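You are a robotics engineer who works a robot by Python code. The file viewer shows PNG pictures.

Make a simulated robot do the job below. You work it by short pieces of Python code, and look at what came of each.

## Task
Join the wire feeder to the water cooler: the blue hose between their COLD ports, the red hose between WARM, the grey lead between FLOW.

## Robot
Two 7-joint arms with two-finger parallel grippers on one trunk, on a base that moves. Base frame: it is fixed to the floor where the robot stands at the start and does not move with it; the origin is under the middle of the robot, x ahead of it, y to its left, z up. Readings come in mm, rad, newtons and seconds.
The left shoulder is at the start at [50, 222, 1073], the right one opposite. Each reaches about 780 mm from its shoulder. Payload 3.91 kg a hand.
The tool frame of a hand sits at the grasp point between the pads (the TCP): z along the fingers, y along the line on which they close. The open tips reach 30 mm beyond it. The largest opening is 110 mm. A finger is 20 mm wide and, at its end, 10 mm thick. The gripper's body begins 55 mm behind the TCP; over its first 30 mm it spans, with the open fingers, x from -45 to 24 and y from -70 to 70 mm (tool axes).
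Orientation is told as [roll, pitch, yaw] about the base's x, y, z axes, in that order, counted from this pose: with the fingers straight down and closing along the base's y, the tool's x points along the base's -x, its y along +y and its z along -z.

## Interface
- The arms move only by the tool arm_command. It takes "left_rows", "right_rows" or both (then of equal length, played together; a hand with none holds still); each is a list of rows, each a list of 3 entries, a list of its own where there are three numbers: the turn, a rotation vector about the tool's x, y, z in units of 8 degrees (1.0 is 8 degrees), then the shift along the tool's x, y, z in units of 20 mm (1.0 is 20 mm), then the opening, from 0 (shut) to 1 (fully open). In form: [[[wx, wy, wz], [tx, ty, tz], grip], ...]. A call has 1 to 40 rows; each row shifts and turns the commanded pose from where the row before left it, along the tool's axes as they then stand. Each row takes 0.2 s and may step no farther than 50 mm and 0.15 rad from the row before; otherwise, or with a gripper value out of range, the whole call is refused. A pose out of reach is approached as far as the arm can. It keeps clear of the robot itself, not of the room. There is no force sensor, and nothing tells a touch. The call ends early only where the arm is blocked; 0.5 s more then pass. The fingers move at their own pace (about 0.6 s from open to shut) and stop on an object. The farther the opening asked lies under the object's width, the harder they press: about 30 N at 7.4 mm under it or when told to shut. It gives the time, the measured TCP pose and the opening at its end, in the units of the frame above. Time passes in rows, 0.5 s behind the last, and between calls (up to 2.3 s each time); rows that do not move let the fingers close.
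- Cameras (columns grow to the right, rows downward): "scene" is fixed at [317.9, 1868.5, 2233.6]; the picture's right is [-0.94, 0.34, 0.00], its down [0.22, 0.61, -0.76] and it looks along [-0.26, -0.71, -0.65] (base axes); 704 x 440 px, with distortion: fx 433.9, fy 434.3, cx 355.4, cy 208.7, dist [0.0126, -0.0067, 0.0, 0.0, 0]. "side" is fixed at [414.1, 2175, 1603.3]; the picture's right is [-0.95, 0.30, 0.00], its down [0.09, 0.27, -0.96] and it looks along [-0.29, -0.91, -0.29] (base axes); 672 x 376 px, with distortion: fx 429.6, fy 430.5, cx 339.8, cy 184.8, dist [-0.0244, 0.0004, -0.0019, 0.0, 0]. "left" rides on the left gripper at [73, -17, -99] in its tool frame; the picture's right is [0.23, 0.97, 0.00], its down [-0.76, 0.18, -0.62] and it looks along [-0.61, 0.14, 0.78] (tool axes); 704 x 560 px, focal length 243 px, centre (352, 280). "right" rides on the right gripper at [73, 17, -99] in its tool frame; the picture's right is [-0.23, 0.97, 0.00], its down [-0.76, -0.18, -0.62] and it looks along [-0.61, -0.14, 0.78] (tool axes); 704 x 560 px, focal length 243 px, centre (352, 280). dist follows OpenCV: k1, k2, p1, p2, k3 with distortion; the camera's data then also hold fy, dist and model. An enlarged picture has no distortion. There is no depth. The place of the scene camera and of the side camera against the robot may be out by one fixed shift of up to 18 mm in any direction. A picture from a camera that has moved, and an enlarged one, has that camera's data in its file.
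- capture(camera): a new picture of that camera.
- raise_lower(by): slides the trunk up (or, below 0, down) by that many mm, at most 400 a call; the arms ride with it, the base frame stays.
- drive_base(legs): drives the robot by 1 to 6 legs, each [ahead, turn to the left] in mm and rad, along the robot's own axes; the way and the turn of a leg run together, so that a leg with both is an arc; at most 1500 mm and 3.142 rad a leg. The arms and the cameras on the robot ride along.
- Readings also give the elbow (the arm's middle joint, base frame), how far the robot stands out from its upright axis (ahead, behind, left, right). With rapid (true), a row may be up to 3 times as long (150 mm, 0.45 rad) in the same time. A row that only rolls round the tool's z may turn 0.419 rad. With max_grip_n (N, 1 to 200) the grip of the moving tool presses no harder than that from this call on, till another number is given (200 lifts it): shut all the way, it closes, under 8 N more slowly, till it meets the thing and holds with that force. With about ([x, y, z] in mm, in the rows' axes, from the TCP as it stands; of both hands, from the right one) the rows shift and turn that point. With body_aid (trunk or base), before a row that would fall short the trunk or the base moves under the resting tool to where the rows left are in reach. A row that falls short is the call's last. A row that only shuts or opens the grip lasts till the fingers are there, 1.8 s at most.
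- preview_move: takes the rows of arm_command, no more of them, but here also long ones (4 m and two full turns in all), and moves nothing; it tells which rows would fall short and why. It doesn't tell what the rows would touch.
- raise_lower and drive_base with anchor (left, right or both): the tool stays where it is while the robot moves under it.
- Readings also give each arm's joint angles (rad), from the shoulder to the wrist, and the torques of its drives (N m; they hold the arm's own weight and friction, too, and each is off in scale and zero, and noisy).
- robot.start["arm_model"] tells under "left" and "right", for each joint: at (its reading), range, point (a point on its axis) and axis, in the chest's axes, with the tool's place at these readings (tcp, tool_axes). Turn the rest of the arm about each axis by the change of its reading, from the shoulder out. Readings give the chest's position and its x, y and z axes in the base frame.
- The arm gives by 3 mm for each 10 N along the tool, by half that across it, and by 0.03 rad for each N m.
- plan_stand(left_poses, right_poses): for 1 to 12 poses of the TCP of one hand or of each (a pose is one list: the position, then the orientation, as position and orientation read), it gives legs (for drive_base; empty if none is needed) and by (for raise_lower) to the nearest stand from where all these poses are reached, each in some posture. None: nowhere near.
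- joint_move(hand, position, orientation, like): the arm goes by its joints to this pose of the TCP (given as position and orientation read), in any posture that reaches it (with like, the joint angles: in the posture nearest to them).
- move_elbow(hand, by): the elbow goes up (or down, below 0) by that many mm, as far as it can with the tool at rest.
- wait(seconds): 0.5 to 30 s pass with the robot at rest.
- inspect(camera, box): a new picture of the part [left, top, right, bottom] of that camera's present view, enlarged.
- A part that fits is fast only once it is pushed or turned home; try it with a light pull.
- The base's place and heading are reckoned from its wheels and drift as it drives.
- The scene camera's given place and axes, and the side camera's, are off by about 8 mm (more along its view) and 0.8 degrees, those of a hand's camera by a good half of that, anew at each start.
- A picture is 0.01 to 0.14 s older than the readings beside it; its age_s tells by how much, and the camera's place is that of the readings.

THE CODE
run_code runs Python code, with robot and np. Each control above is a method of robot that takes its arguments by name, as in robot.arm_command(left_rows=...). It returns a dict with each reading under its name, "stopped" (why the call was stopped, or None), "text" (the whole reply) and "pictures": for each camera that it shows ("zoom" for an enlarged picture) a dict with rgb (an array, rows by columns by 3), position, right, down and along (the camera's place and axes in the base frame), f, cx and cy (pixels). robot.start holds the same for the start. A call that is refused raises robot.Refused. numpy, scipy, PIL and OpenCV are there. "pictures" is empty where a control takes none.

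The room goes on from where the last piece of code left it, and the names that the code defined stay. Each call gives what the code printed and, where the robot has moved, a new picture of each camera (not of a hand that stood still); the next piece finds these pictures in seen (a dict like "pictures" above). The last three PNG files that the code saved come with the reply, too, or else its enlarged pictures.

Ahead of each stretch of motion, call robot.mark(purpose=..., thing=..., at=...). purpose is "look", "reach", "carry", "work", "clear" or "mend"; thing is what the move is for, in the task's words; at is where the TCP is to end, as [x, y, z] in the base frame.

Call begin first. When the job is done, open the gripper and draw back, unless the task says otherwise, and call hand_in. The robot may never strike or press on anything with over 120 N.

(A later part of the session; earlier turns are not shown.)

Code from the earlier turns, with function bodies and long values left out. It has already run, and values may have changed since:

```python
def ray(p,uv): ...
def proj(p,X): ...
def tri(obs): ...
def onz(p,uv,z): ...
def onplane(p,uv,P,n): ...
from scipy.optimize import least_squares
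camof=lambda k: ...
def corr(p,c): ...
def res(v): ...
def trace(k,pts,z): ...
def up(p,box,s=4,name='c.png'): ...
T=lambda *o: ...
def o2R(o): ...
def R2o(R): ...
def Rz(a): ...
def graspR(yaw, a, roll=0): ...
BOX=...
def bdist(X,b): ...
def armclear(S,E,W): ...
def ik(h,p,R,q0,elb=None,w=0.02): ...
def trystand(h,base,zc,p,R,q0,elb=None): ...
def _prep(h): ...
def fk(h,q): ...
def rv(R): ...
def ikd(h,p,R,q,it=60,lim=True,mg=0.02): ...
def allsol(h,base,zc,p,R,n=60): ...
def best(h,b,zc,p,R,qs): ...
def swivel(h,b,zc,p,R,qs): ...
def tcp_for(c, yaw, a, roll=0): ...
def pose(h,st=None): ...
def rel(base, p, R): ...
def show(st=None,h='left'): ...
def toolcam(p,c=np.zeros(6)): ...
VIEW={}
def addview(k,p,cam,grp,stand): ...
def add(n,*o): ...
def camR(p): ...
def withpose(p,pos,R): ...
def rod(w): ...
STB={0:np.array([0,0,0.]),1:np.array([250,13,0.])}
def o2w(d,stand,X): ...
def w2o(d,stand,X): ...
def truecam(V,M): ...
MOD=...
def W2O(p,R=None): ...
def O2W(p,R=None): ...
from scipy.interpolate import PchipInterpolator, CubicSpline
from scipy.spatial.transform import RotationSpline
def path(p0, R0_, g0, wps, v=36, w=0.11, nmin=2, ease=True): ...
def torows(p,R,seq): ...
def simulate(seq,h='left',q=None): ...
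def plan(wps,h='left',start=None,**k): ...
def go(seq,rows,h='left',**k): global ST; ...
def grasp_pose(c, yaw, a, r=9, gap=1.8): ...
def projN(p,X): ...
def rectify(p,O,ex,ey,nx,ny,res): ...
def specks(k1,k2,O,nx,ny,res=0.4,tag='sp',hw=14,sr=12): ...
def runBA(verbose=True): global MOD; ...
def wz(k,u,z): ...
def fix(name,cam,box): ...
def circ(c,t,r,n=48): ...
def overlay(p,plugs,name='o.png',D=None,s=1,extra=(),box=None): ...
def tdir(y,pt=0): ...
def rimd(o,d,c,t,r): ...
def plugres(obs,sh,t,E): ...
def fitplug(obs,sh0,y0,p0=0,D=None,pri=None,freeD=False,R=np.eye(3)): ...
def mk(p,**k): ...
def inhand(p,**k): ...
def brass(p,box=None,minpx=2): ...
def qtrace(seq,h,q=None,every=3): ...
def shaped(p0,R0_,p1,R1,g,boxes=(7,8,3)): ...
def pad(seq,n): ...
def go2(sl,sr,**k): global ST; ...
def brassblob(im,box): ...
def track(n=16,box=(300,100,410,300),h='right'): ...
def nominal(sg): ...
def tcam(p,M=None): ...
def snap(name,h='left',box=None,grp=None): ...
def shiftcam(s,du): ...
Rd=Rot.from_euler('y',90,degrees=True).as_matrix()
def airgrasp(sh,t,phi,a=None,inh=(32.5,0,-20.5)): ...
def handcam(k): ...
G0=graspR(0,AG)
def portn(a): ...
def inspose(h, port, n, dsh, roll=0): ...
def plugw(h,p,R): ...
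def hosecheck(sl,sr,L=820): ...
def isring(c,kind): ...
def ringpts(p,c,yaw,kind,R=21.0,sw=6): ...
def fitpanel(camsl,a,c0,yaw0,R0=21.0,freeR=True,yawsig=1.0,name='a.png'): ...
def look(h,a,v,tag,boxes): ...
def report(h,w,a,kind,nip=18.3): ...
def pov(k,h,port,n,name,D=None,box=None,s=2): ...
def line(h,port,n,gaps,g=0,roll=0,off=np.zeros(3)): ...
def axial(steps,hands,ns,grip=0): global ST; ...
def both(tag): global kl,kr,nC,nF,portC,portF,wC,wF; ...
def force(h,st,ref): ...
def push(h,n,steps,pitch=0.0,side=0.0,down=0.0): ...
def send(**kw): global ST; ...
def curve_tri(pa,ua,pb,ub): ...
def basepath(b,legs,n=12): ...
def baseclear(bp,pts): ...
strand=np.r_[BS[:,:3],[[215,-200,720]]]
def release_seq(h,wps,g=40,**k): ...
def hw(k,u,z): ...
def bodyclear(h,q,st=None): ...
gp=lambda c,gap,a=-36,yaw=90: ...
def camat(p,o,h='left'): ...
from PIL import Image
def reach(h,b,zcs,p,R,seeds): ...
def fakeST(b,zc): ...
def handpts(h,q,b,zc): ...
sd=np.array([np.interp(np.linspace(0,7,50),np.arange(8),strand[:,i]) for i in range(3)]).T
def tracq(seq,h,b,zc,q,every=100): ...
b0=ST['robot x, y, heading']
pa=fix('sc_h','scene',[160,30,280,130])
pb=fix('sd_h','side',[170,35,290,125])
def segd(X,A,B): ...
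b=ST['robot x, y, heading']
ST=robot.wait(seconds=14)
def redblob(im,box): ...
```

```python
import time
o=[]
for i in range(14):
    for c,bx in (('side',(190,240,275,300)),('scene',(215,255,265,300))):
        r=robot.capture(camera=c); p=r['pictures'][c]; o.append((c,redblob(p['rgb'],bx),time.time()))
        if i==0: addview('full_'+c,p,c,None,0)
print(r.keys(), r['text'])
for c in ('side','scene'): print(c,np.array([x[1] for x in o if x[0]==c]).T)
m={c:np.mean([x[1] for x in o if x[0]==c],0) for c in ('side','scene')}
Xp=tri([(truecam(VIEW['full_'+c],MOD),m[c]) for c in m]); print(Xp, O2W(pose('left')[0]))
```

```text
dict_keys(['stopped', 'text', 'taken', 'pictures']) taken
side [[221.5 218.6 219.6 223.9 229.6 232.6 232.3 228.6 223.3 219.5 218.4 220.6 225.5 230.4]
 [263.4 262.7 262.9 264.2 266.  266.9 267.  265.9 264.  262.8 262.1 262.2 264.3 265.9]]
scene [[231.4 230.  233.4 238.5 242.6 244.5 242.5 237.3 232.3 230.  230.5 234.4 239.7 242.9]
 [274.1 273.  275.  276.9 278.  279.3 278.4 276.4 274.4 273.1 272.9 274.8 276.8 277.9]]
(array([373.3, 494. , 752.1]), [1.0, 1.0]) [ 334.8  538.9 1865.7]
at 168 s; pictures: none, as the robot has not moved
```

```python
bN=[ST['robot x, y, heading'][0],ST['robot x, y, heading'][1],ST['robot x, y, heading'][2]]
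pL,RL=pose('left'); pR,RR=pose('right')
tgtL=W2O(np.array([288,270,1868.]),graspR(12,125))
sl=shaped(pL,RL,*tgtL,0,boxes=(9,9,4))
phi=80
pg_,Rg_=airgrasp(np.array([320,220,742.]),np.array([0,0,-1.]),phi)
pre=pg_-95*Rg_[:,2]
from scipy.spatial.transform import Rotation as Rot
mid=RR@rod(rv(RR.T@Rg_)*0.55)
sr,rr=plan([(np.array([300,-20,1060.]),mid,80),(pre,Rg_,80)],'right',v=32,w=0.09)
print(len(sl),len(sr),pre)
qL1=qtrace(sl,'left',every=5); qR1=qtrace(sr,'right',every=3)
def clearseq(seq,h,extra=None):
    b=ST['robot x, y, heading']; B=Rz(b[2]); c=np.array(ST['chest position']); q=np.array(ST[h+'_joint angles']); out=[]
    for p,R,g in seq:
        q,e,pts=ikd(h,B.T@(p-c),B.T@R,q); X,Xl=handpts(h,q,[c[0],c[1],b[2]],c[2]); X=np.array([O2W(x) for x in X])
        out.append((round(min(bdist(X,k).min() for k in BOX)),round(np.linalg.norm(X[:,None]-(sd if extra is None else extra)[None],axis=2).min())))
    print(h,'clear (boxes, hose)',out)
clearseq(sr,'right')
r=robot.preview_move(left_rows=torows(pL,RL,pad(sl,max(len(sl),len(sr)))),right_rows=torows(pR,RR,pad(sr,max(len(sl),len(sr))))); print(r['text'])
```

```text
20 20 [302.5 120.5 824.8]
0 0.0 [2.92, 0.52, -0.71, 0.88, 0.26, -1.45, -0.15] elbow [ 282.8  470.5 1501.7] wrist [ 179.3  483.8 1770.8] 375
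5 0.2 [2.89, 0.48, -0.72, 0.97, 0.25, -1.51, -0.07] elbow [ 289.2  457.3 1505.1] wrist [ 172.1  445.  1768.7] 375
10 0.0 [2.85, 0.31, -0.76, 1.05, 0.19, -1.61, 0.13] elbow [ 289.8  406.2 1519.3] wrist [ 152.8  336.7 1763.7] 375
15 0.1 [2.85, 0.13, -0.8, 1.0, 0.15, -1.63, 0.26] elbow [ 276.1  356.1 1527.9] wrist [ 138.3  252.9 1759.6] 375
19 0.0 [2.85, 0.1, -0.81, 0.97, 0.14, -1.62, 0.28] elbow [ 272.   346.1 1528.8] wrist [ 135.7  237.7 1759. ] 375
0 0.0 [2.21, 1.2, -1.65, 2.1, -1.16, 1.87, -1.79] elbow [  70.4 -354.9 1314.7] wrist [ 297.4 -206.4 1413.7] 362
3 0.0 [2.13, 1.15, -1.69, 2.21, -1.05, 1.65, -1.49] elbow [  86.8 -354.7 1310.9] wrist [ 304.2 -173.9 1369.5] 320
6 0.0 [1.99, 1.1, -1.76, 2.33, -1.07, 1.35, -1.23] elbow [ 108.9 -354.5 1298. ] wrist [ 306.9 -144.4 1306.3] 272
9 0.0 [1.8, 1.03, -1.86, 2.39, -1.22, 1.0, -1.02] elbow [ 138.6 -351.7 1272.9] wrist [ 304.4 -119.4 1229.5] 230
12 0.0 [1.57, 0.89, -2.0, 2.36, -1.49, 0.65, -0.8] elbow [ 178.1 -339.4 1231.5] wrist [ 298.1  -92.5 1142. ] 208
15 0.0 [1.27, 0.74, -2.07, 2.19, -1.82, 0.35, -0.57] elbow [ 205.7 -314.1 1163.2] wrist [ 288.   -65.7 1041.1] 202
18 0.2 [1.02, 0.58, -2.11, 1.9, -1.88, 0.06, -0.55] elbow [ 214.6 -275.8 1096. ] wrist [276.1 -41.3 939.2] 139
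19 0.0 [1.02, 0.54, -2.15, 1.86, -1.85, -0.01, -0.55] elbow [ 221.7 -267.8 1092.5] wrist [274.5 -38.2 925.6] 133
right clear (boxes, hose) [(255, 422), (245, 409), (233, 392), (221, 372), (210, 350), (200, 328), (190, 305), (183, 281), (177, 257), (175, 232), (176, 207), (177, 182), (178, 153), (167, 124), (141, 97), (115, 74), (93, 62), (77, 46), (74, 47), (75, 44)]
every row is in reach
at 170 s; pictures: scene, side
```

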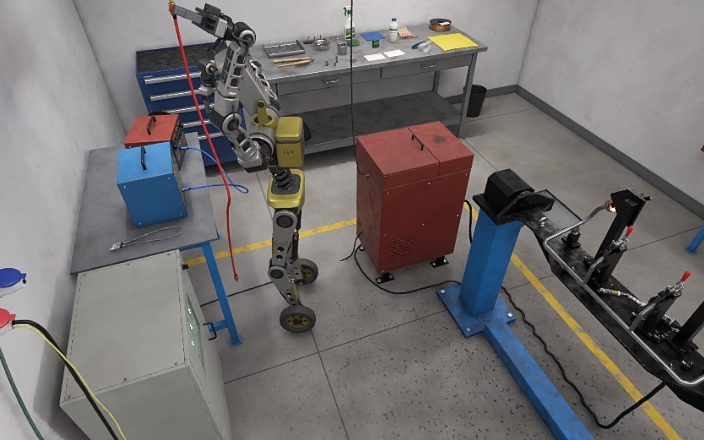

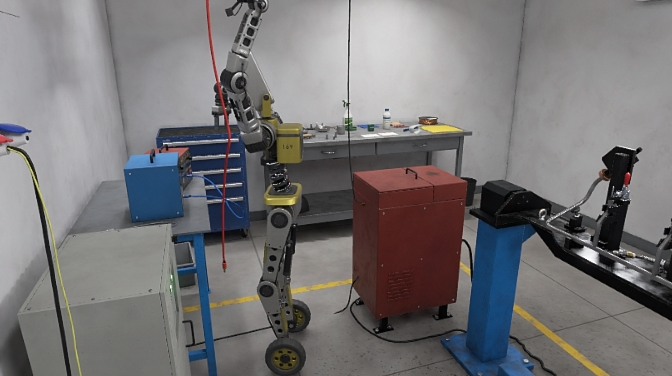

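```python
def shapedvia(P,Rs,g,boxes):
    w=np.ones(1)
    for b_ in boxes: w=np.convolve(w,np.ones(b_))
    u=np.cumsum(w)/w.sum(); s=np.linspace(0,1,len(P)); fp=CubicSpline(s,np.array(P)); fr=RotationSpline(s,Rot.from_matrix(np.array(Rs)))
    return [(fp(x),fr(x).as_matrix(),g) for x in u]
def hoseclear(seq):
    b=ST['robot x, y, heading']; B=Rz(b[2]); c=np.array(ST['chest position']); q=np.array(ST['left_joint angles']); o=[]
    for p,R,g in seq[::2]+seq[-1:]:
        q,e,pts=ikd('left',B.T@(p-c),B.T@R,q); W=pts@B.T+c; s_,t_,u_=plugw('left',p,R); top=s_-40*t_; y=np.arctan2(R[1,2],R[0,2]); Y=Rz(y)
        lean=-(t_[:2]@Y[:2,0])*70
        hz=np.array([np.r_[top[:2]+(Y@[lean,-55*(top[2]-z)/1100,0])[:2],z] for z in np.linspace(1250,1650,17)])
        lo=O2W(np.r_[top[:2]+(Y@[lean,-50,0])[:2],820])
        o.append((e,min(segd(hz,W[1],W[3]).min(),segd(hz,W[3],W[5]).min()),bdist(lo,'bench')[0]))
    o=np.array(o); return o[:,0].max().round(1),o[:,1].min().round(),o[-1,1].round(),o[:,2].min().round()
for ye in (-5,12):
 for ym in (-15,0,15):
  for dx in (0,30):
    for zm,am in ((1868,122),(1885,122),(1850,112)):
        e_=np.array([320,220,0])-Rz(np.radians(ye))@[26,-55,0]+[0,0,1872]
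        m_=np.array([(335+e_[0])/2+dx,405,zm])
        P=[pL,W2O(m_),W2O(e_)]; Rs=[RL,graspR(ym,am),graspR(ye,123)]
        print(ye,ym,dx,zm,am,hoseclear(shapedvia(P,Rs,0,(9,9,4))))
```

```text
-5 -15 0 1868 122 (np.float64(0.1), np.float64(59.0), np.float64(110.0), np.float64(99.0))
-5 -15 0 1885 122 (np.float64(0.1), np.float64(73.0), np.float64(110.0), np.float64(99.0))
-5 -15 0 1850 112 (np.float64(0.2), np.float64(63.0), np.float64(110.0), np.float64(102.0))
-5 -15 30 1868 122 (np.float64(0.1), np.float64(71.0), np.float64(111.0), np.float64(70.0))
-5 -15 30 1885 122 (np.float64(0.1), np.float64(86.0), np.float64(110.0), np.float64(70.0))
-5 -15 30 1850 112 (np.float64(0.1), np.float64(75.0), np.float64(110.0), np.float64(83.0))
-5 0 0 1868 122 (np.float64(0.1), np.float64(58.0), np.float64(109.0), np.float64(86.0))
-5 0 0 1885 122 (np.float64(0.1), np.float64(72.0), np.float64(109.0), np.float64(86.0))
-5 0 0 1850 112 (np.float64(0.1), np.float64(61.0), np.float64(109.0), np.float64(99.0))
-5 0 30 1868 122 (np.float64(0.1), np.float64(70.0), np.float64(109.0), np.float64(57.0))
-5 0 30 1885 122 (np.float64(0.1), np.float64(85.0), np.float64(109.0), np.float64(57.0))
-5 0 30 1850 112 (np.float64(0.1), np.float64(73.0), np.float64(109.0), np.float64(71.0))
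-5 15 0 1868 122 (np.float64(0.1), np.float64(57.0), np.float64(108.0), np.float64(75.0))
-5 15 0 1885 122 (np.float64(0.1), np.float64(71.0), np.float64(108.0), np.float64(75.0))
-5 15 0 1850 112 (np.float64(0.1), np.float64(59.0), np.float64(107.0), np.float64(88.0))
-5 15 30 1868 122 (np.float64(0.1), np.float64(70.0), np.float64(108.0), np.float64(47.0))
-5 15 30 1885 122 (np.float64(0.1), np.float64(85.0), np.float64(108.0), np.float64(47.0))
-5 15 30 1850 112 (np.float64(0.1), np.float64(72.0), np.float64(107.0), np.float64(59.0))
12 -15 0 1868 122 (np.float64(0.3), np.float64(57.0), np.float64(100.0), np.float64(104.0))
12 -15 0 1885 122 (np.float64(0.2), np.float64(70.0), np.float64(96.0), np.float64(104.0))
12 -15 0 1850 112 (np.float64(0.3), np.float64(60.0), np.float64(98.0), np.float64(104.0))
12 -15 30 1868 122 (np.float64(0.2), np.float64(68.0), np.float64(100.0), np.float64(78.0))
12 -15 30 1885 122 (np.float64(0.3), np.float64(83.0), np.float64(99.0), np.float64(78.0))
12 -15 30 1850 112 (np.float64(0.2), np.float64(72.0), np.float64(100.0), np.float64(90.0))
12 0 0 1868 122 (np.float64(0.2), np.float64(56.0), np.float64(98.0), np.float64(94.0))
12 0 0 1885 122 (np.float64(0.1), np.float64(69.0), np.float64(98.0), np.float64(94.0))
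12 0 0 1850 112 (np.float64(0.1), np.float64(58.0), np.float64(99.0), np.float64(104.0))
12 0 30 1868 122 (np.float64(0.2), np.float64(67.0), np.float64(98.0), np.float64(65.0))
12 0 30 1885 122 (np.float64(0.1), np.float64(82.0), np.float64(98.0), np.float64(65.0))
12 0 30 1850 112 (np.float64(0.2), np.float64(70.0), np.float64(99.0), np.float64(78.0))
12 15 0 1868 122 (np.float64(0.1), np.float64(54.0), np.float64(97.0), np.float64(83.0))
12 15 0 1885 122 (np.float64(0.1), np.float64(68.0), np.float64(97.0), np.float64(83.0))
12 15 0 1850 112 (np.float64(0.1), np.float64(57.0), np.float64(97.0), np.float64(96.0))
12 15 30 1868 122 (np.float64(0.1), np.float64(67.0), np.float64(97.0), np.float64(55.0))
12 15 30 1885 122 (np.float64(0.1), np.float64(81.0), np.float64(96.0), np.float64(55.0))
12 15 30 1850 112 (np.float64(0.1), np.float64(69.0), np.float64(97.0), np.float64(67.0))
at 170 s; pictures: none, as the robot has not moved
```

```python
e_=np.array([320,220,0])-Rz(np.radians(12))@[26,-55,0]+[0,0,1875]
m_=np.array([(335+e_[0])/2+26,405,1885])
sl=shapedvia([pL,W2O(m_),W2O(e_)],[RL,graspR(8,122),graspR(12,123)],0,(9,9,4)); print(hoseclear(sl),e_)
pg_,Rg_=airgrasp(np.array([320,220,750.]),np.array([0,0,-1.]),82)
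pre=pg_-95*Rg_[:,2]
sr,rr=plan([(np.array([300,-20,1065.]),RR@rod(rv(RR.T@Rg_)*0.55),80),(pre,Rg_,80)],'right',v=32,w=0.09)
robot.mark(purpose='reach',thing='loose plug of the red hose',at=[round(float(x)) for x in pre])
go2(sl,sr)
```

```text
(np.float64(0.1), np.float64(80.0), np.float64(98.0), np.float64(63.0)) [ 283.1  268.4 1875. ]
t 174.7 stopped None | pos [280.7, 264.3, 1873.9] ori [3.138, -0.999, -2.932] w 15.4 | q [2.904, 0.045, -0.803, 0.846, 0.14, -1.609, 0.265] elbow [248.7, 331.1, 1530.4] | base [81.5, 159.7, -0.326] chest [77.8, 157.2, 1240.1]
   err [ 0.8 -0.6 -1.1] [0.001, 0.004, -0.003] world [ 283.9  267.8 1873.9]
t 174.7 stopped None | pos [303.5, 115.6, 836.9] ori [0.0, 1.009, -1.716] w 79.4 | q [0.944, 0.602, -1.998, 1.883, -1.47, 0.145, -1.0] elbow [196.7, -277.4, 1082.1] | base [81.5, 159.7, -0.326] chest [77.8, 157.2, 1240.1]
   err [ 1.2 -0.7  4.1] [-0.003, 0.0, -0.003] world [307.1 119.2 836.9]
at 175 s; pictures: scene, right, left, side
```

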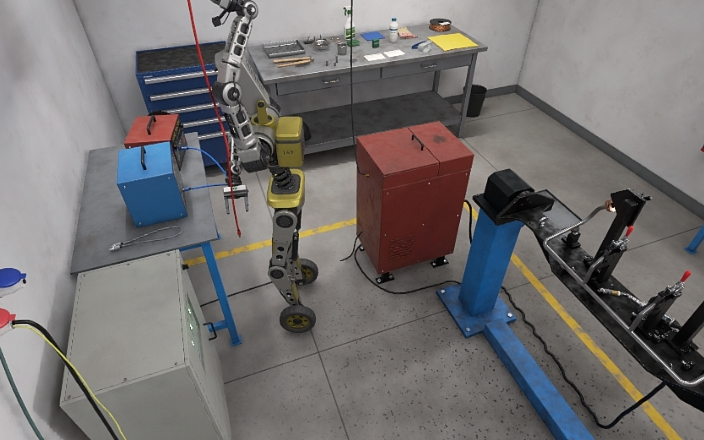

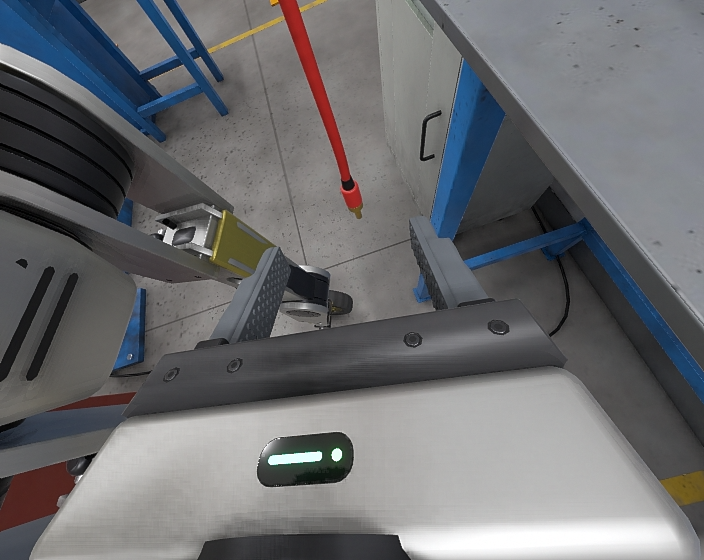

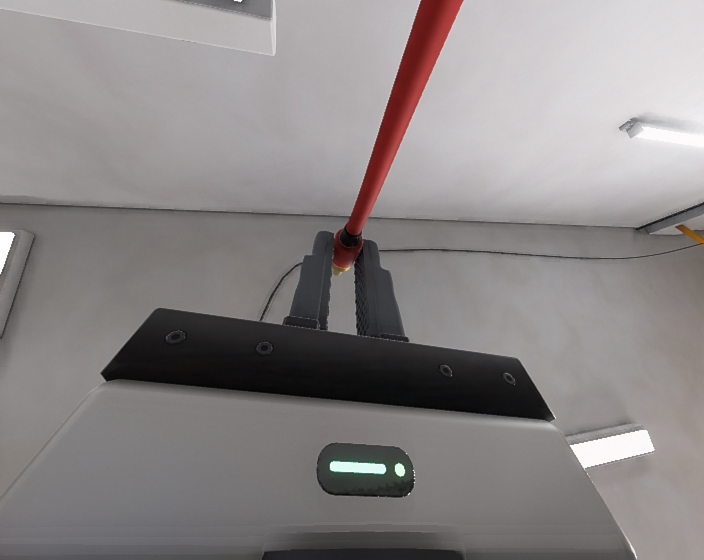

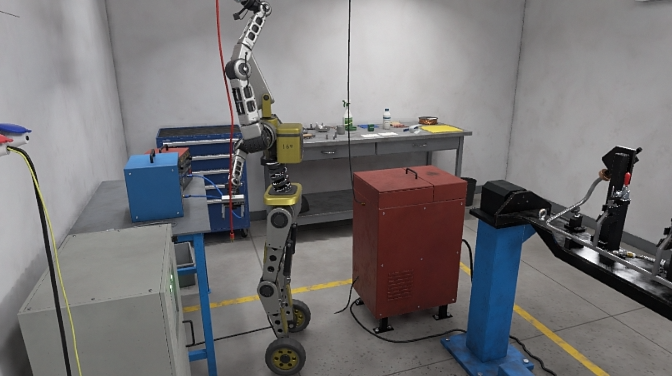

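```python
o=track(n=24,box=(290,150,420,260),h='right')
```

```text
[[355.8 355.7 355.7 355.7 355.7 355.7 355.7 355.7 355.8 355.8 355.7 355.7 355.8 355.8 355.7 355.8 355.7 355.8 355.7 355.7 355.6 355.7 355.7 355.8]
 [211.1 211.1 211.3 211.3 211.3 211.2 211.1 211.3 211.3 211.  211.1 211.2 211.2 211.2 211.2 211.2 211.2 211.2 211.2 211.1 211.1 211.1 211.2 211.2]
 [ 92.   93.   97.   97.   97.   94.   93.   97.   98.   89.   94.   94.   96.   99.   96.   96.   95.   93.   95.   93.   95.   93.   96.   98. ]]
at 175 s; pictures: none, as the robot has not moved
```

```python
for i in range(4):
    ST=robot.wait(seconds=0.5); p=robot.capture(camera='right')['pictures']['right']; print(ST['t'],brassblob(p['rgb'],np.array((290,150,420,260))))
p1=snap('r_v1','right',box=[295,150,415,246]); Image.fromarray(p1['rgb']).save('/tmp/a.png')
pa=fix('sc_v1','scene',[200,208,280,258]); pb=fix('sd_v1','side',[192,208,272,253])
Image.fromarray(pa['rgb']).save('/tmp/b.png'); Image.fromarray(pb['rgb']).save('/tmp/c.png')
```

```text
175.5 [355.7 210.7  99. ]
176.0 [355.4 210.9  92. ]
176.5 [355.5 210.9  94. ]
177.0 [355.7 210.7  97. ]
at 177 s; pictures: scene, side, a.png, b.png, c.png
```

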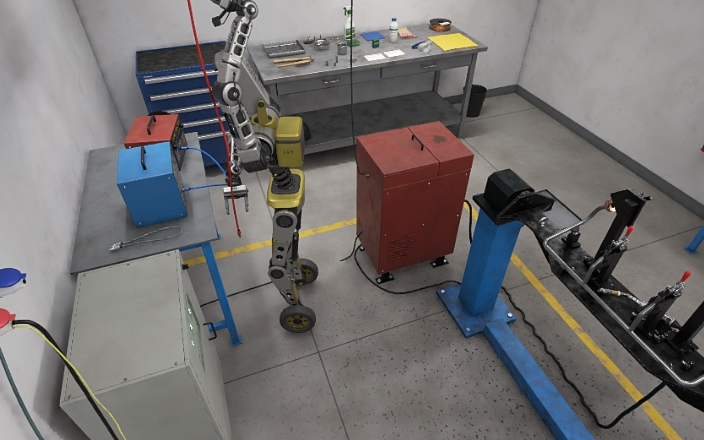

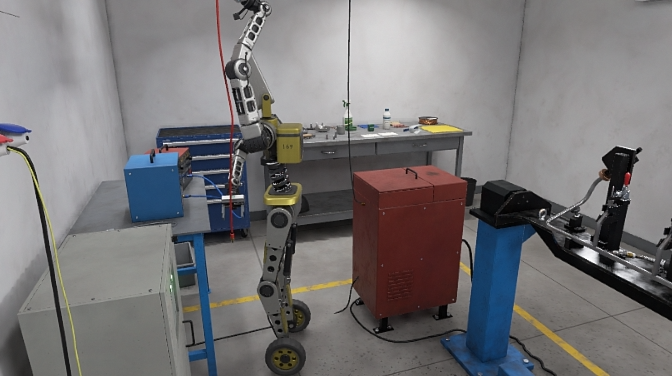

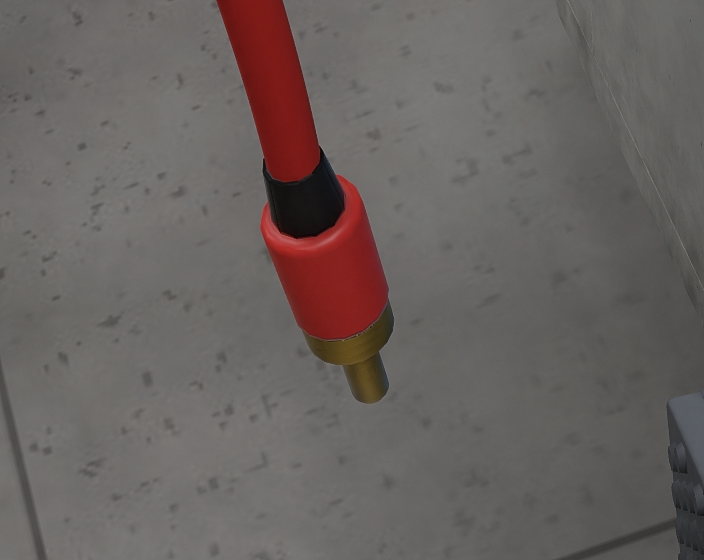

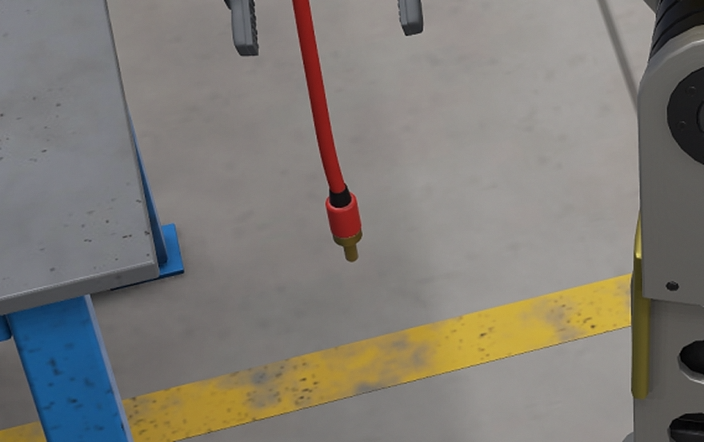

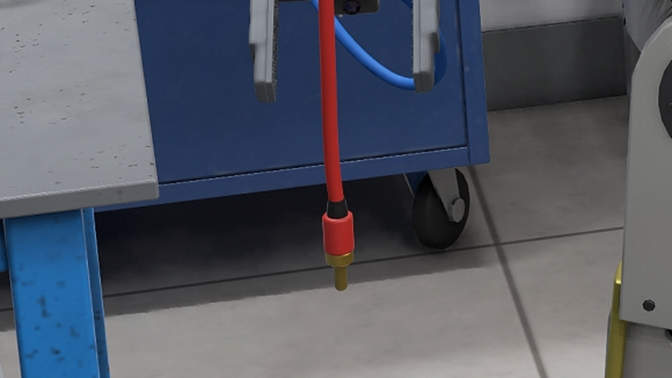

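```python
hc=handcam('r_v1')
P_,R_=O2W(*pose('right')); w_=ST['right_width']
for nm,p in (('scene',pa),('side',pb)):
    print(nm,[proj(p,P_+R_@[0,s*(w_/2+5),30]).round(1).tolist() for s in (1,-1)])
print('tip',tri([(pa,(351.5,259)),(pb,(341.5,289)),(hc,(371,392))]),tri([(pa,(351.5,259)),(pb,(341.5,289))]))
print('boot',tri([(pa,(337.5,189)),(pb,(336,201)),(hc,(291,163))]))
obs=mk(hc,s_col=[(264,240),(280,285),(296,322),(363,205),(375,250),(387,290)],s_nip=[(344,368),(351,388),(381,358),(388,380)],f_nip=[(371,403)],f_ring=[(345,365),(370,356)],f_col=[(335,340),(365,331)],r_boot=[(290,182),(310,174)])
sh1,t1,_=fitplug(obs,np.array([320,225,750.]),0,0,R=Rd); print(t1)
obs2=obs+mk(pa,F_nip=[(351.5,259)],R_boot=[(337.5,189)])+mk(pb,F_nip=[(341.5,289)],R_boot=[(336,201)])
sh2,t2,_=fitplug(obs2,np.array([320,225,750.]),0,0,R=Rd); print(t2)
overlay(hc,[(sh1,t1)],'/tmp/a.png'); overlay(pa,[(sh1,t1)],'/tmp/b.png',s=3,box=(220,0,440,280)); overlay(pb,[(sh1,t1)],'/tmp/c.png',s=3,box=(230,50,450,310))
```

```text
scene [[243.1, 47.0], [405.9, 26.6]]
side [[263.1, 89.6], [418.6, 80.2]]
tip (array([323.1, 225. , 726.2]), [1.0, 0.8, 1.6]) (array([322.4, 226.8, 727.4]), [0.2, 0.2])
boot (array([321.9, 229.5, 783.1]), [1.0, 0.2, 1.2])
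shoulder [324.5 228.1 742.6] tip [325.1 226.7 724.3] yaw,pitch [-4.3  1.8] res [-0.2  0.1 -0.   0.1 -0.2 -0.2 -0.1  0.   0.1  0.  -0.2  0.2  0.  -0.   0.2 -0.2  0. ] 
[ 0.  -0.1 -1. ]
shoulder [324.2 226.8 744.2] tip [324.9 225.4 726. ] yaw,pitch [-4.5  2.2] res [-0.7 -0.3 -0.4  0.4  0.1 -0.  -0.3 -0.1  0.2  0.1 -0.4  0.1  0.  -0.1  0.2 -0.   0.5 -0.   1.8 -2.   0.2  1.2 -1.4 -0.7  1.  -2.2  0.2  0.4 -0.9] 
[ 0.  -0.1 -1. ]
at 177 s; pictures: a.png, b.png, c.png
```

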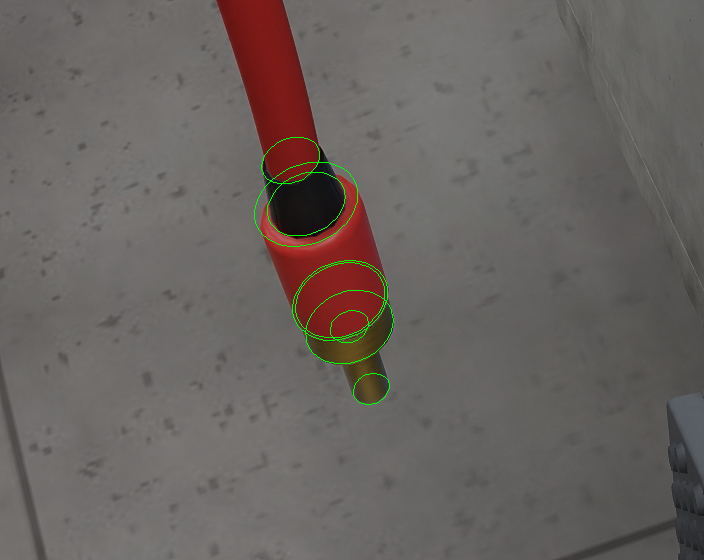

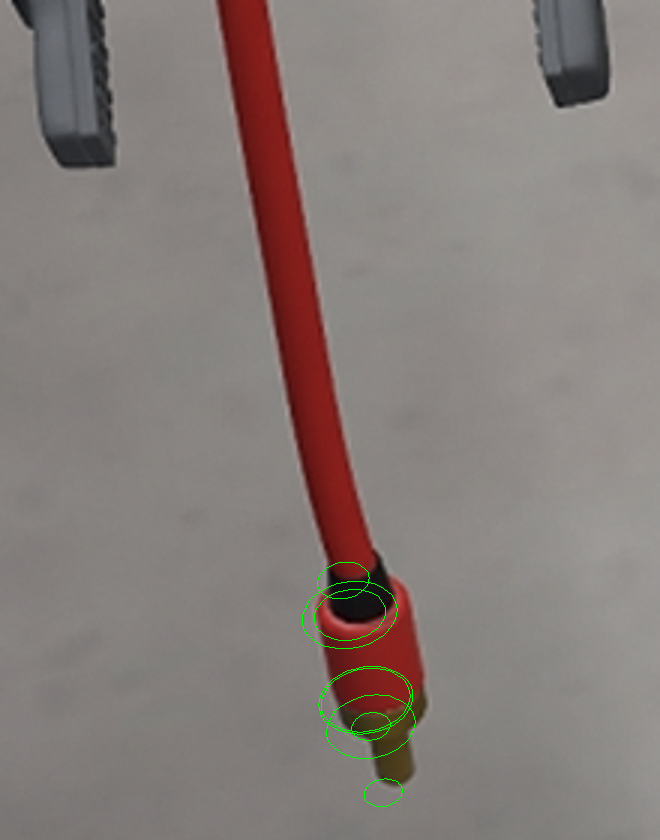

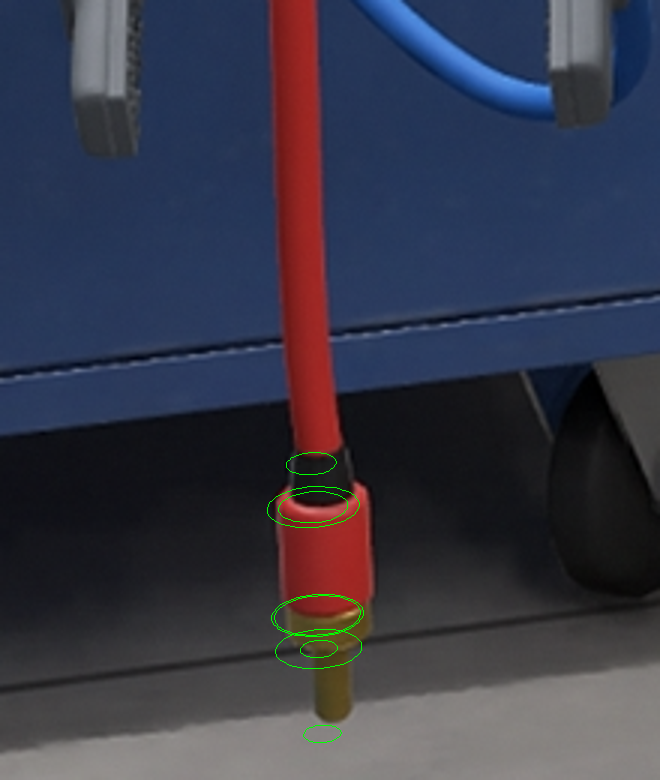

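```python
sh=np.array([324.3,226,745.5]); pg_,Rg_=airgrasp(sh,t1,82)
wp=pg_-30*Rg_[:,2]
sr,rr=plan([(wp,Rg_,44)],'right',v=25); print(len(sr),wp); clearseq(sr,'right')
robot.mark(purpose='reach',thing='loose plug of the red hose',at=[round(float(x)) for x in pg_])
go(sr,rr,'right')
p2=snap('r_v2','right',box=[290,170,410,266]); Image.fromarray(p2['rgb']).save('/tmp/a.png')
pa2=fix('sc_v2','scene',[200,208,280,258]); pb2=fix('sd_v2','side',[192,208,272,253])
Image.fromarray(pa2['rgb']).crop((220,110,480,300)).resize((1040,760),Image.BICUBIC).save('/tmp/b.png'); Image.fromarray(pb2['rgb']).crop((220,130,480,320)).resize((1040,760),Image.BICUBIC).save('/tmp/c.png')
```

```text
6 [316.3 184.3 797. ]
right clear (boxes, hose) [(68, 50), (66, 48), (64, 48), (60, 50), (58, 54), (57, 57)]
t 178.6 stopped None | pos [314.1, 182.5, 796.5] ori [0.067, 0.945, -1.654] w 43.7 | q [0.714, 0.393, -1.808, 1.702, -2.093, 0.305, -0.517] elbow [193.2, -218.7, 1018.7] | base [81.5, 159.7, -0.326] chest [79.5, 156.1, 1238.1]
   err [ 1.3  1.8 -0.5] [0.004, 0.002, 0.005] world [317.5 186.1 796.5]
at 179 s; pictures: scene, right, side, a.png, b.png, c.png
```

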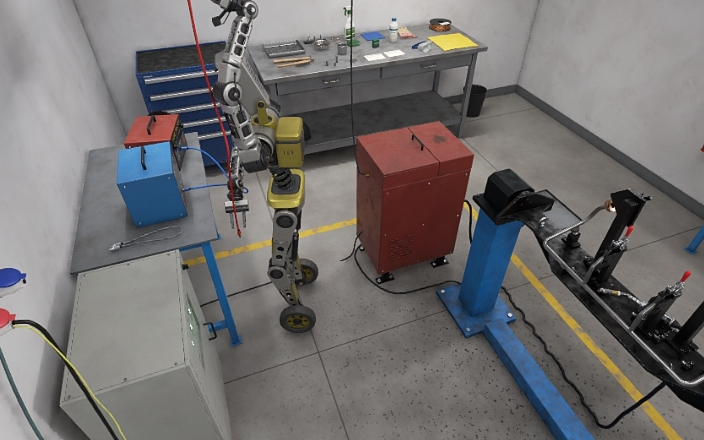

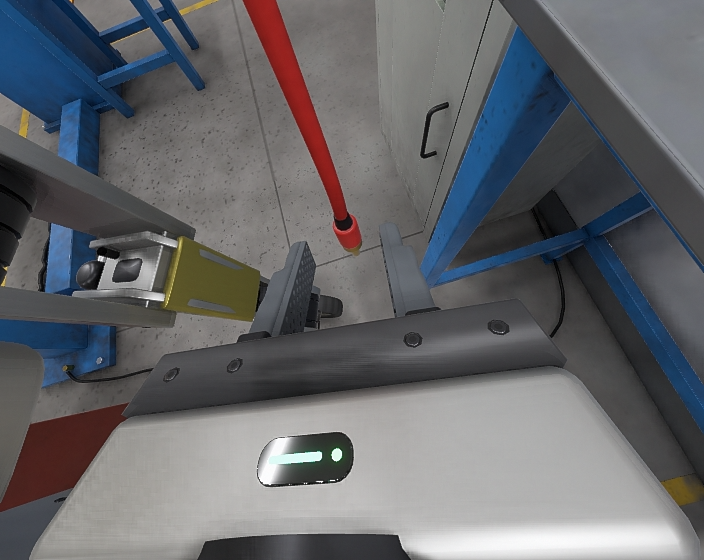

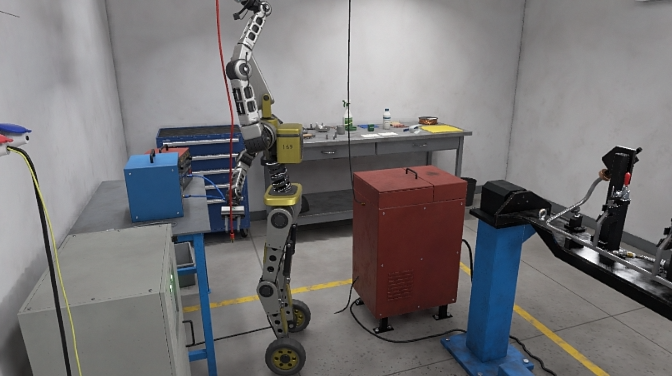

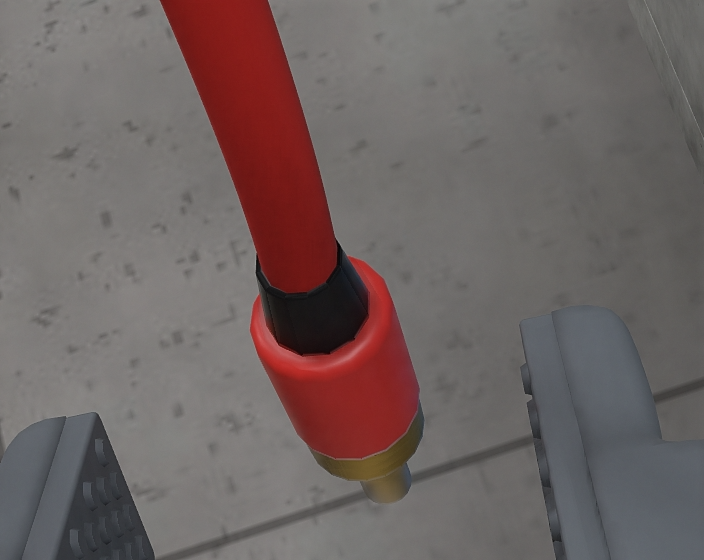

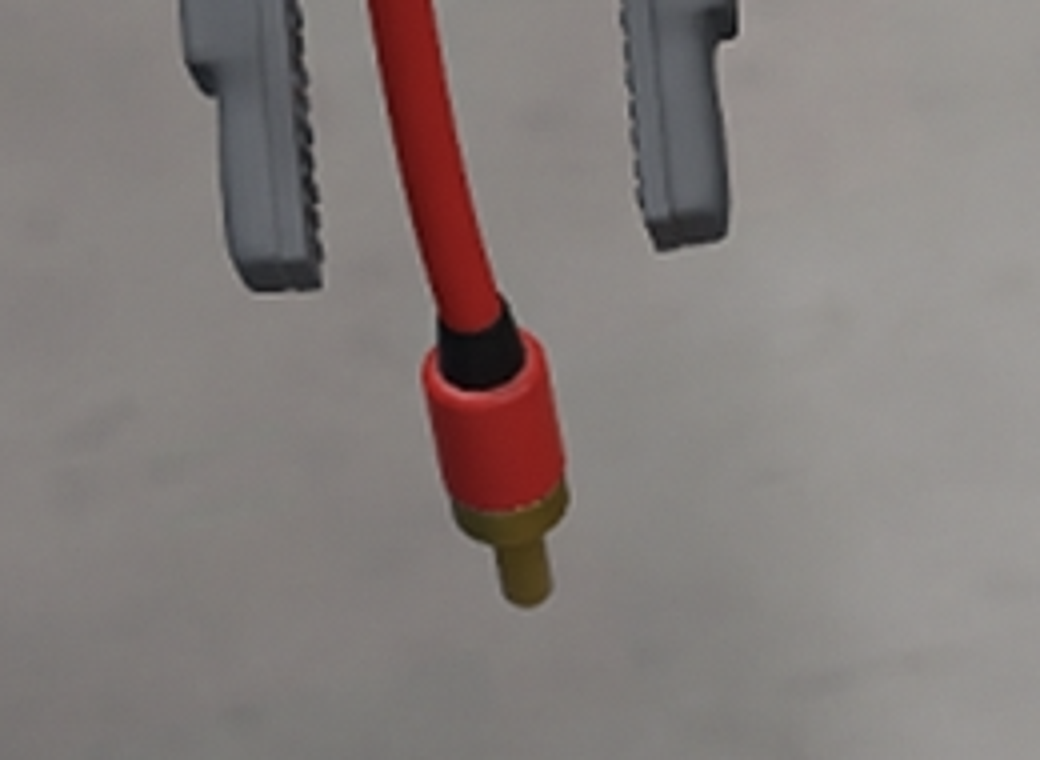

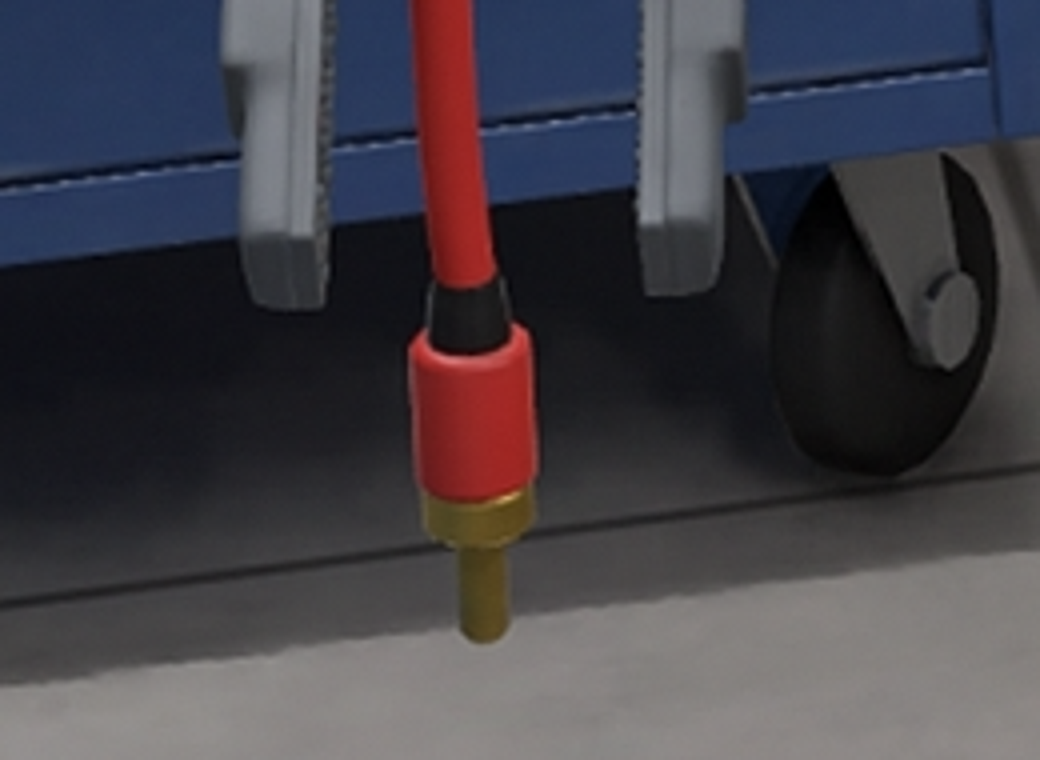

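```python
cA=lambda u:(220+(u[0]+.5)/4-.5,110+(u[1]+.5)/4-.5); cB=lambda u:(220+(u[0]+.5)/4-.5,130+(u[1]+.5)/4-.5)
hc2=handcam('r_v2'); P_,R_=O2W(*pose('right')); w_=ST['right_width']
F=[P_+R_@[0,s*(w_/2+4.5),30] for s in (1,-1)]
def rr_(d): return np.r_[np.concatenate([proj(pa2,f+d)-cA(u) for f,u in zip(F,[(278,274),(688,228)])]+[proj(pb2,f+d)-cB(u) for f,u in zip(F,[(284,272),(681,258)])]),d/6]
s=least_squares(rr_,np.zeros(3)); print('hand offset in fixed cams',s.x,s.fun); dH=s.x
sA=withpose(pa2,np.array(pa2['position'])-dH,camR(pa2)); sB=withpose(pb2,np.array(pb2['position'])-dH,camR(pb2))
obs=mk(hc2,s_col=[(254,345),(275,390),(300,435),(392,305),(405,350),(417,390)],s_nip=[(363,487),(409,470)],f_nip=[(388,503)],f_ring=[(355,480),(390,473)],f_col=[(345,459),(385,451)],r_boot=[(295,294),(322,285)])
sh1,t1,_=fitplug(obs,np.array([324,226,745.]),0,0,R=Rd); print(t1)
obs2=obs+mk(sA,F_nip=[cA((527,590))],R_boot=[cA((472,312))])+mk(sB,F_nip=[cB((484,633))],R_boot=[cB((465,276))])
sh2,t2,_=fitplug(obs2,np.array([324,226,745.]),0,0,R=Rd); print(t2)
print(tri([(sA,cA((527,590))),(sB,cB((484,633)))]))
overlay(hc2,[(sh2,t2)],'/tmp/a.png')
```

```text
hand offset in fixed cams [-3.6  1.1 -0.6] [ 1.9 -0.3 -3.   0.7  3.  -0.3 -2.   0.  -0.6  0.2 -0.1]
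shoulder [325.4 228.8 741.3] tip [325.9 227.4 723.1] yaw,pitch [-4.4  1.7] res [-0.1  0.1 -0.1  0.  -0.1 -0.2  0.1  0.1 -0.3  0.1  0.2 -0.   0.2 -0.2  0. ] 
[ 0.  -0.1 -1. ]
shoulder [325.5 226.5 746.4] tip [326.  225.2 728.1] yaw,pitch [-4.1  1.5] res [-0.2 -0.  -0.3 -0.4 -0.5 -0.5 -0.   0.  -0.4 -0.1 -0.  -0.1  0.1  0.2  0.3 -0.5  0.2 -0.2  0.4  0.2 -0.2 -0.3 -0.2  0.5  0.2 -0.3  0.8] 
[ 0.  -0.1 -1. ]
(array([326.1, 224.2, 728. ]), [0.4, 0.4])
at 179 s; pictures: a.png
```

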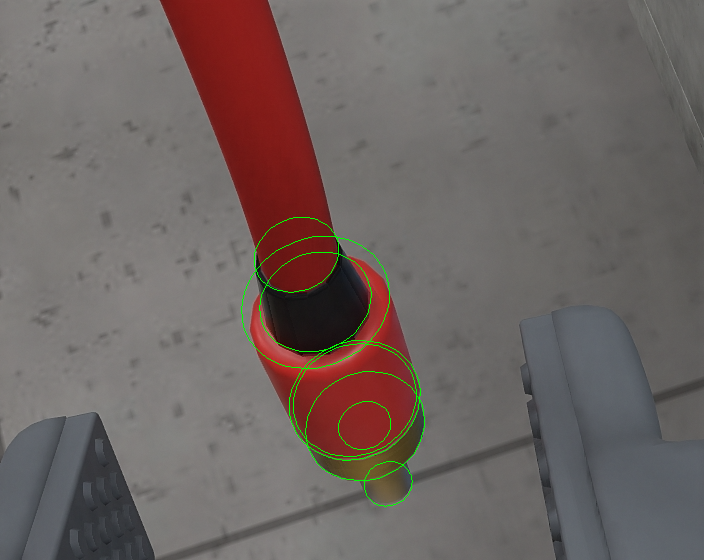

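```python
sh3,t3,E3=fitplug(obs2,np.array([324,226,745.]),0,0,R=Rd,freeD=True)
pg_,Rg_=airgrasp(sh2,t2,82)
p,R=pose('right'); tp,tR=W2O(pg_,Rg_)
sr=path(p,R,44,[(tp,tR,30)],v=12); sr+=[(tp,tR,30),(tp,tR,22),(tp,tR,0),(tp,tR,0)]
print(len(sr),pg_)
go(sr,torows(p,R,sr),'right')
p3=snap('r_v3','right',box=[290,205,410,301]); Image.fromarray(p3['rgb']).save('/tmp/a.png')
pa3=fix('sc_v3','scene',[200,208,280,258]); pb3=fix('sd_v3','side',[192,208,272,253])
Image.fromarray(pa3['rgb']).crop((220,110,480,300)).resize((1040,760),Image.BICUBIC).save('/tmp/b.png'); Image.fromarray(pb3['rgb']).crop((220,130,480,320)).resize((1040,760),Image.BICUBIC).save('/tmp/c.png')
```

```text
shoulder [325.5 226.5 746.2] tip [326.  225.3 728.7] yaw,pitch [-3.9  1.5] res [ 0.1  0.3 -0.  -0.  -0.1 -0.2  0.   0.1 -0.1 -0.   0.  -0.1  0.1 -0.1  0.1 -0.2  0.2 -0.2  0.2  0.1 -0.1  0.2 -0.3  0.6 -0.1 -0.3  0.8] {'nip': [-17.6, 0.0, 3.5], 'ring': [0.0, 6.8, 7.9], 'col': [6.8, 30.3, 8.2], 'boot': [30.3, 39.2, 6.4, 4.5]}
9 [321.8 208.6 780.2]
t 181.3 stopped None | pos [317.9, 204.4, 779.6] ori [0.064, 0.945, -1.659] w 15.6 | q [0.675, 0.307, -1.805, 1.597, -2.096, 0.29, -0.527] elbow [201.7, -193.1, 1009.2] | base [81.5, 159.7, -0.326] chest [79.4, 156.1, 1238.1]
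   err [-0.5 -0.5 -0.6] [-0.0, -0.002, 0.002] world [321.3 208.  779.6]
at 181 s; pictures: scene, right, side, a.png, b.png, c.png
```

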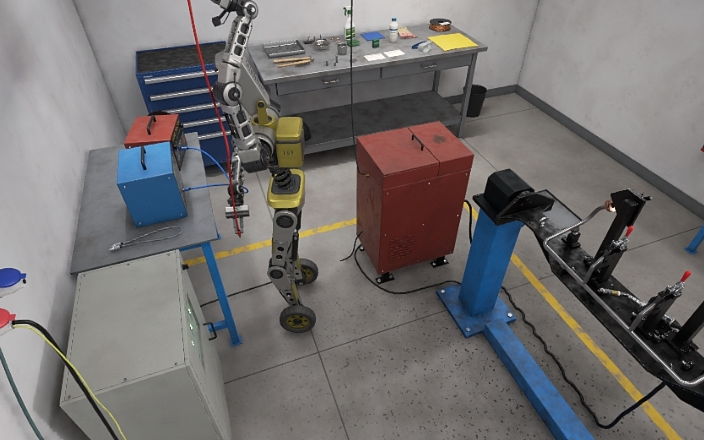

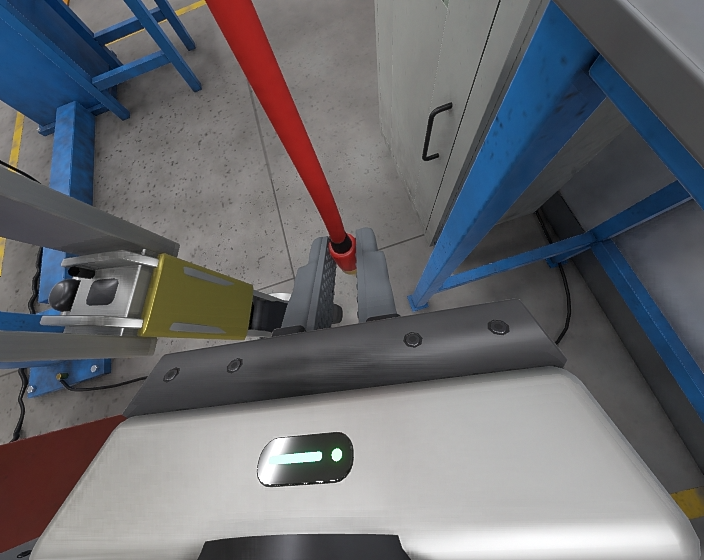

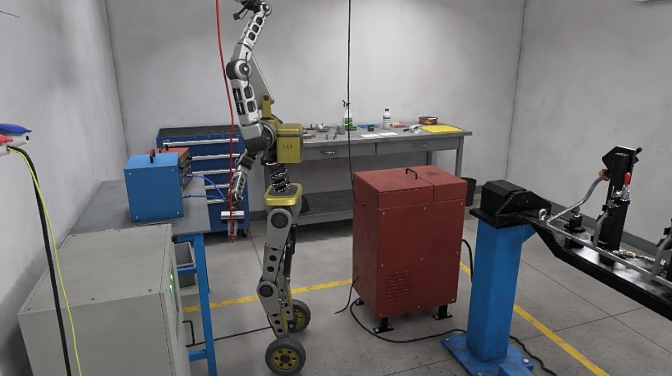

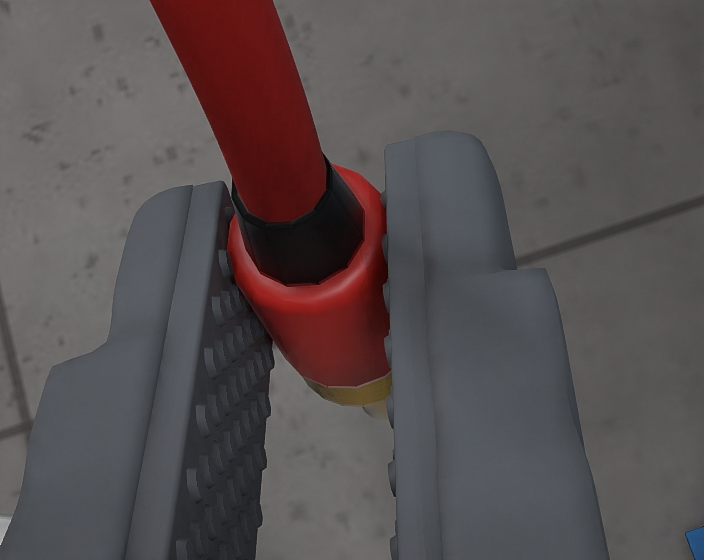

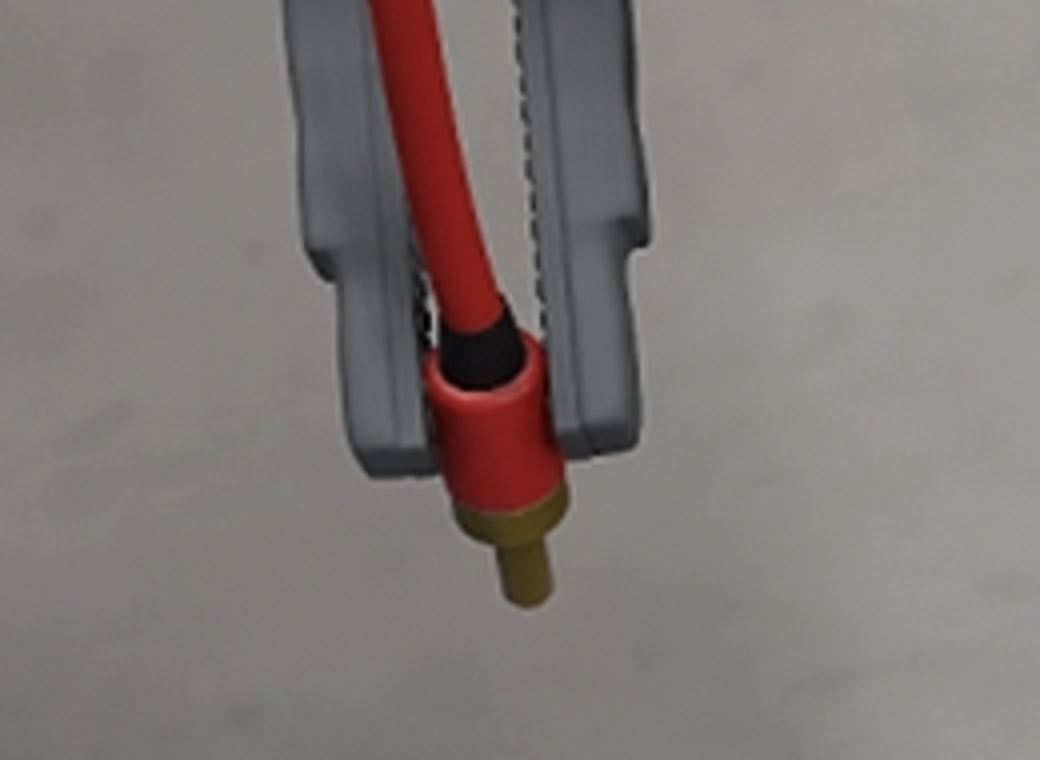

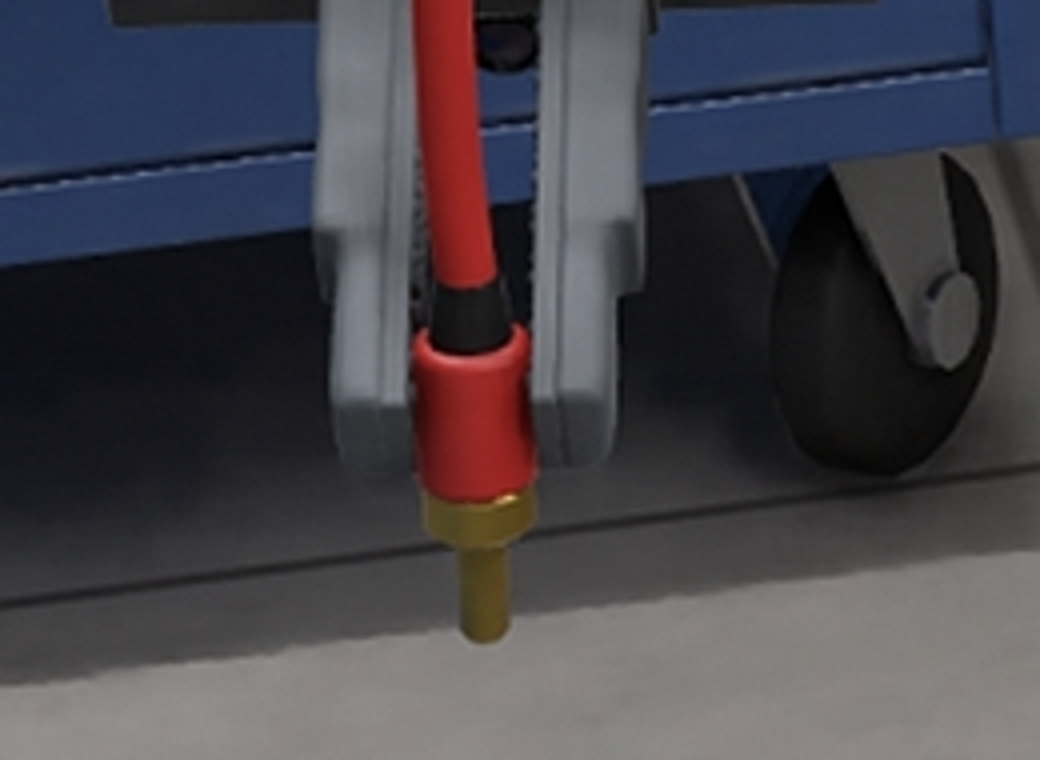

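```python
hc3=handcam('r_v3')
o3=mk(hc3,s_col=[(236,283),(262,325),(290,365)],f_nip=[(375,420)],f_ring=[(335,402),(362,406)],f_col=[(330,387),(360,385)],r_boot=[(268,224),(298,217)],f_boot=[(290,285),(325,280)])
oall=obs2+o3+mk(hc2,f_boot=[(302,355),(335,350)])
sh4,t4,E4=fitplug(oall,np.array([324,226,745.]),0,0,R=Rd,freeD=True)
P_,R_=O2W(*pose('right')); G=R_@G0.T; shR=G.T@(sh4-P_); tR_=G.T@t4; print('right in hand',shR,tR_.round(3).tolist())
overlay(hc3,[(sh4,t4)],'/tmp/a.png',D=E4)
p4=snap('l_v3','left',box=[285,205,405,301]); Image.fromarray(p4['rgb']).save('/tmp/b.png')
```

```text
shoulder [325.3 226.2 747.9] tip [325.9 224.8 728.4] yaw,pitch [-4.   1.6] res [-0.3 -0.1 -0.4 -0.  -0.2 -0.2 -0.2  0.2 -0.7 -0.3 -0.1 -0.3 -0.  -0.4 -0.1 -0.   0.1 -0.1  0.3  0.  -0.   0.1 -0.3  0.6 -0.1 -0.4  1.   0.4  0.6
  0.4  0.5  0.1  0.2  0.4  0.1  0.4  0.   0.   0.1 -0.2  0. ] {'nip': [-19.5, 0.0, 3.5], 'ring': [0.0, 6.0, 8.4], 'col': [6.0, 30.5, 8.3], 'boot': [30.5, 37.4, 7.4, 4.3]}
right in hand [ 30.5   0.4 -20.6] [1.0, -0.001, -0.002]
at 181 s; pictures: a.png, b.png
```

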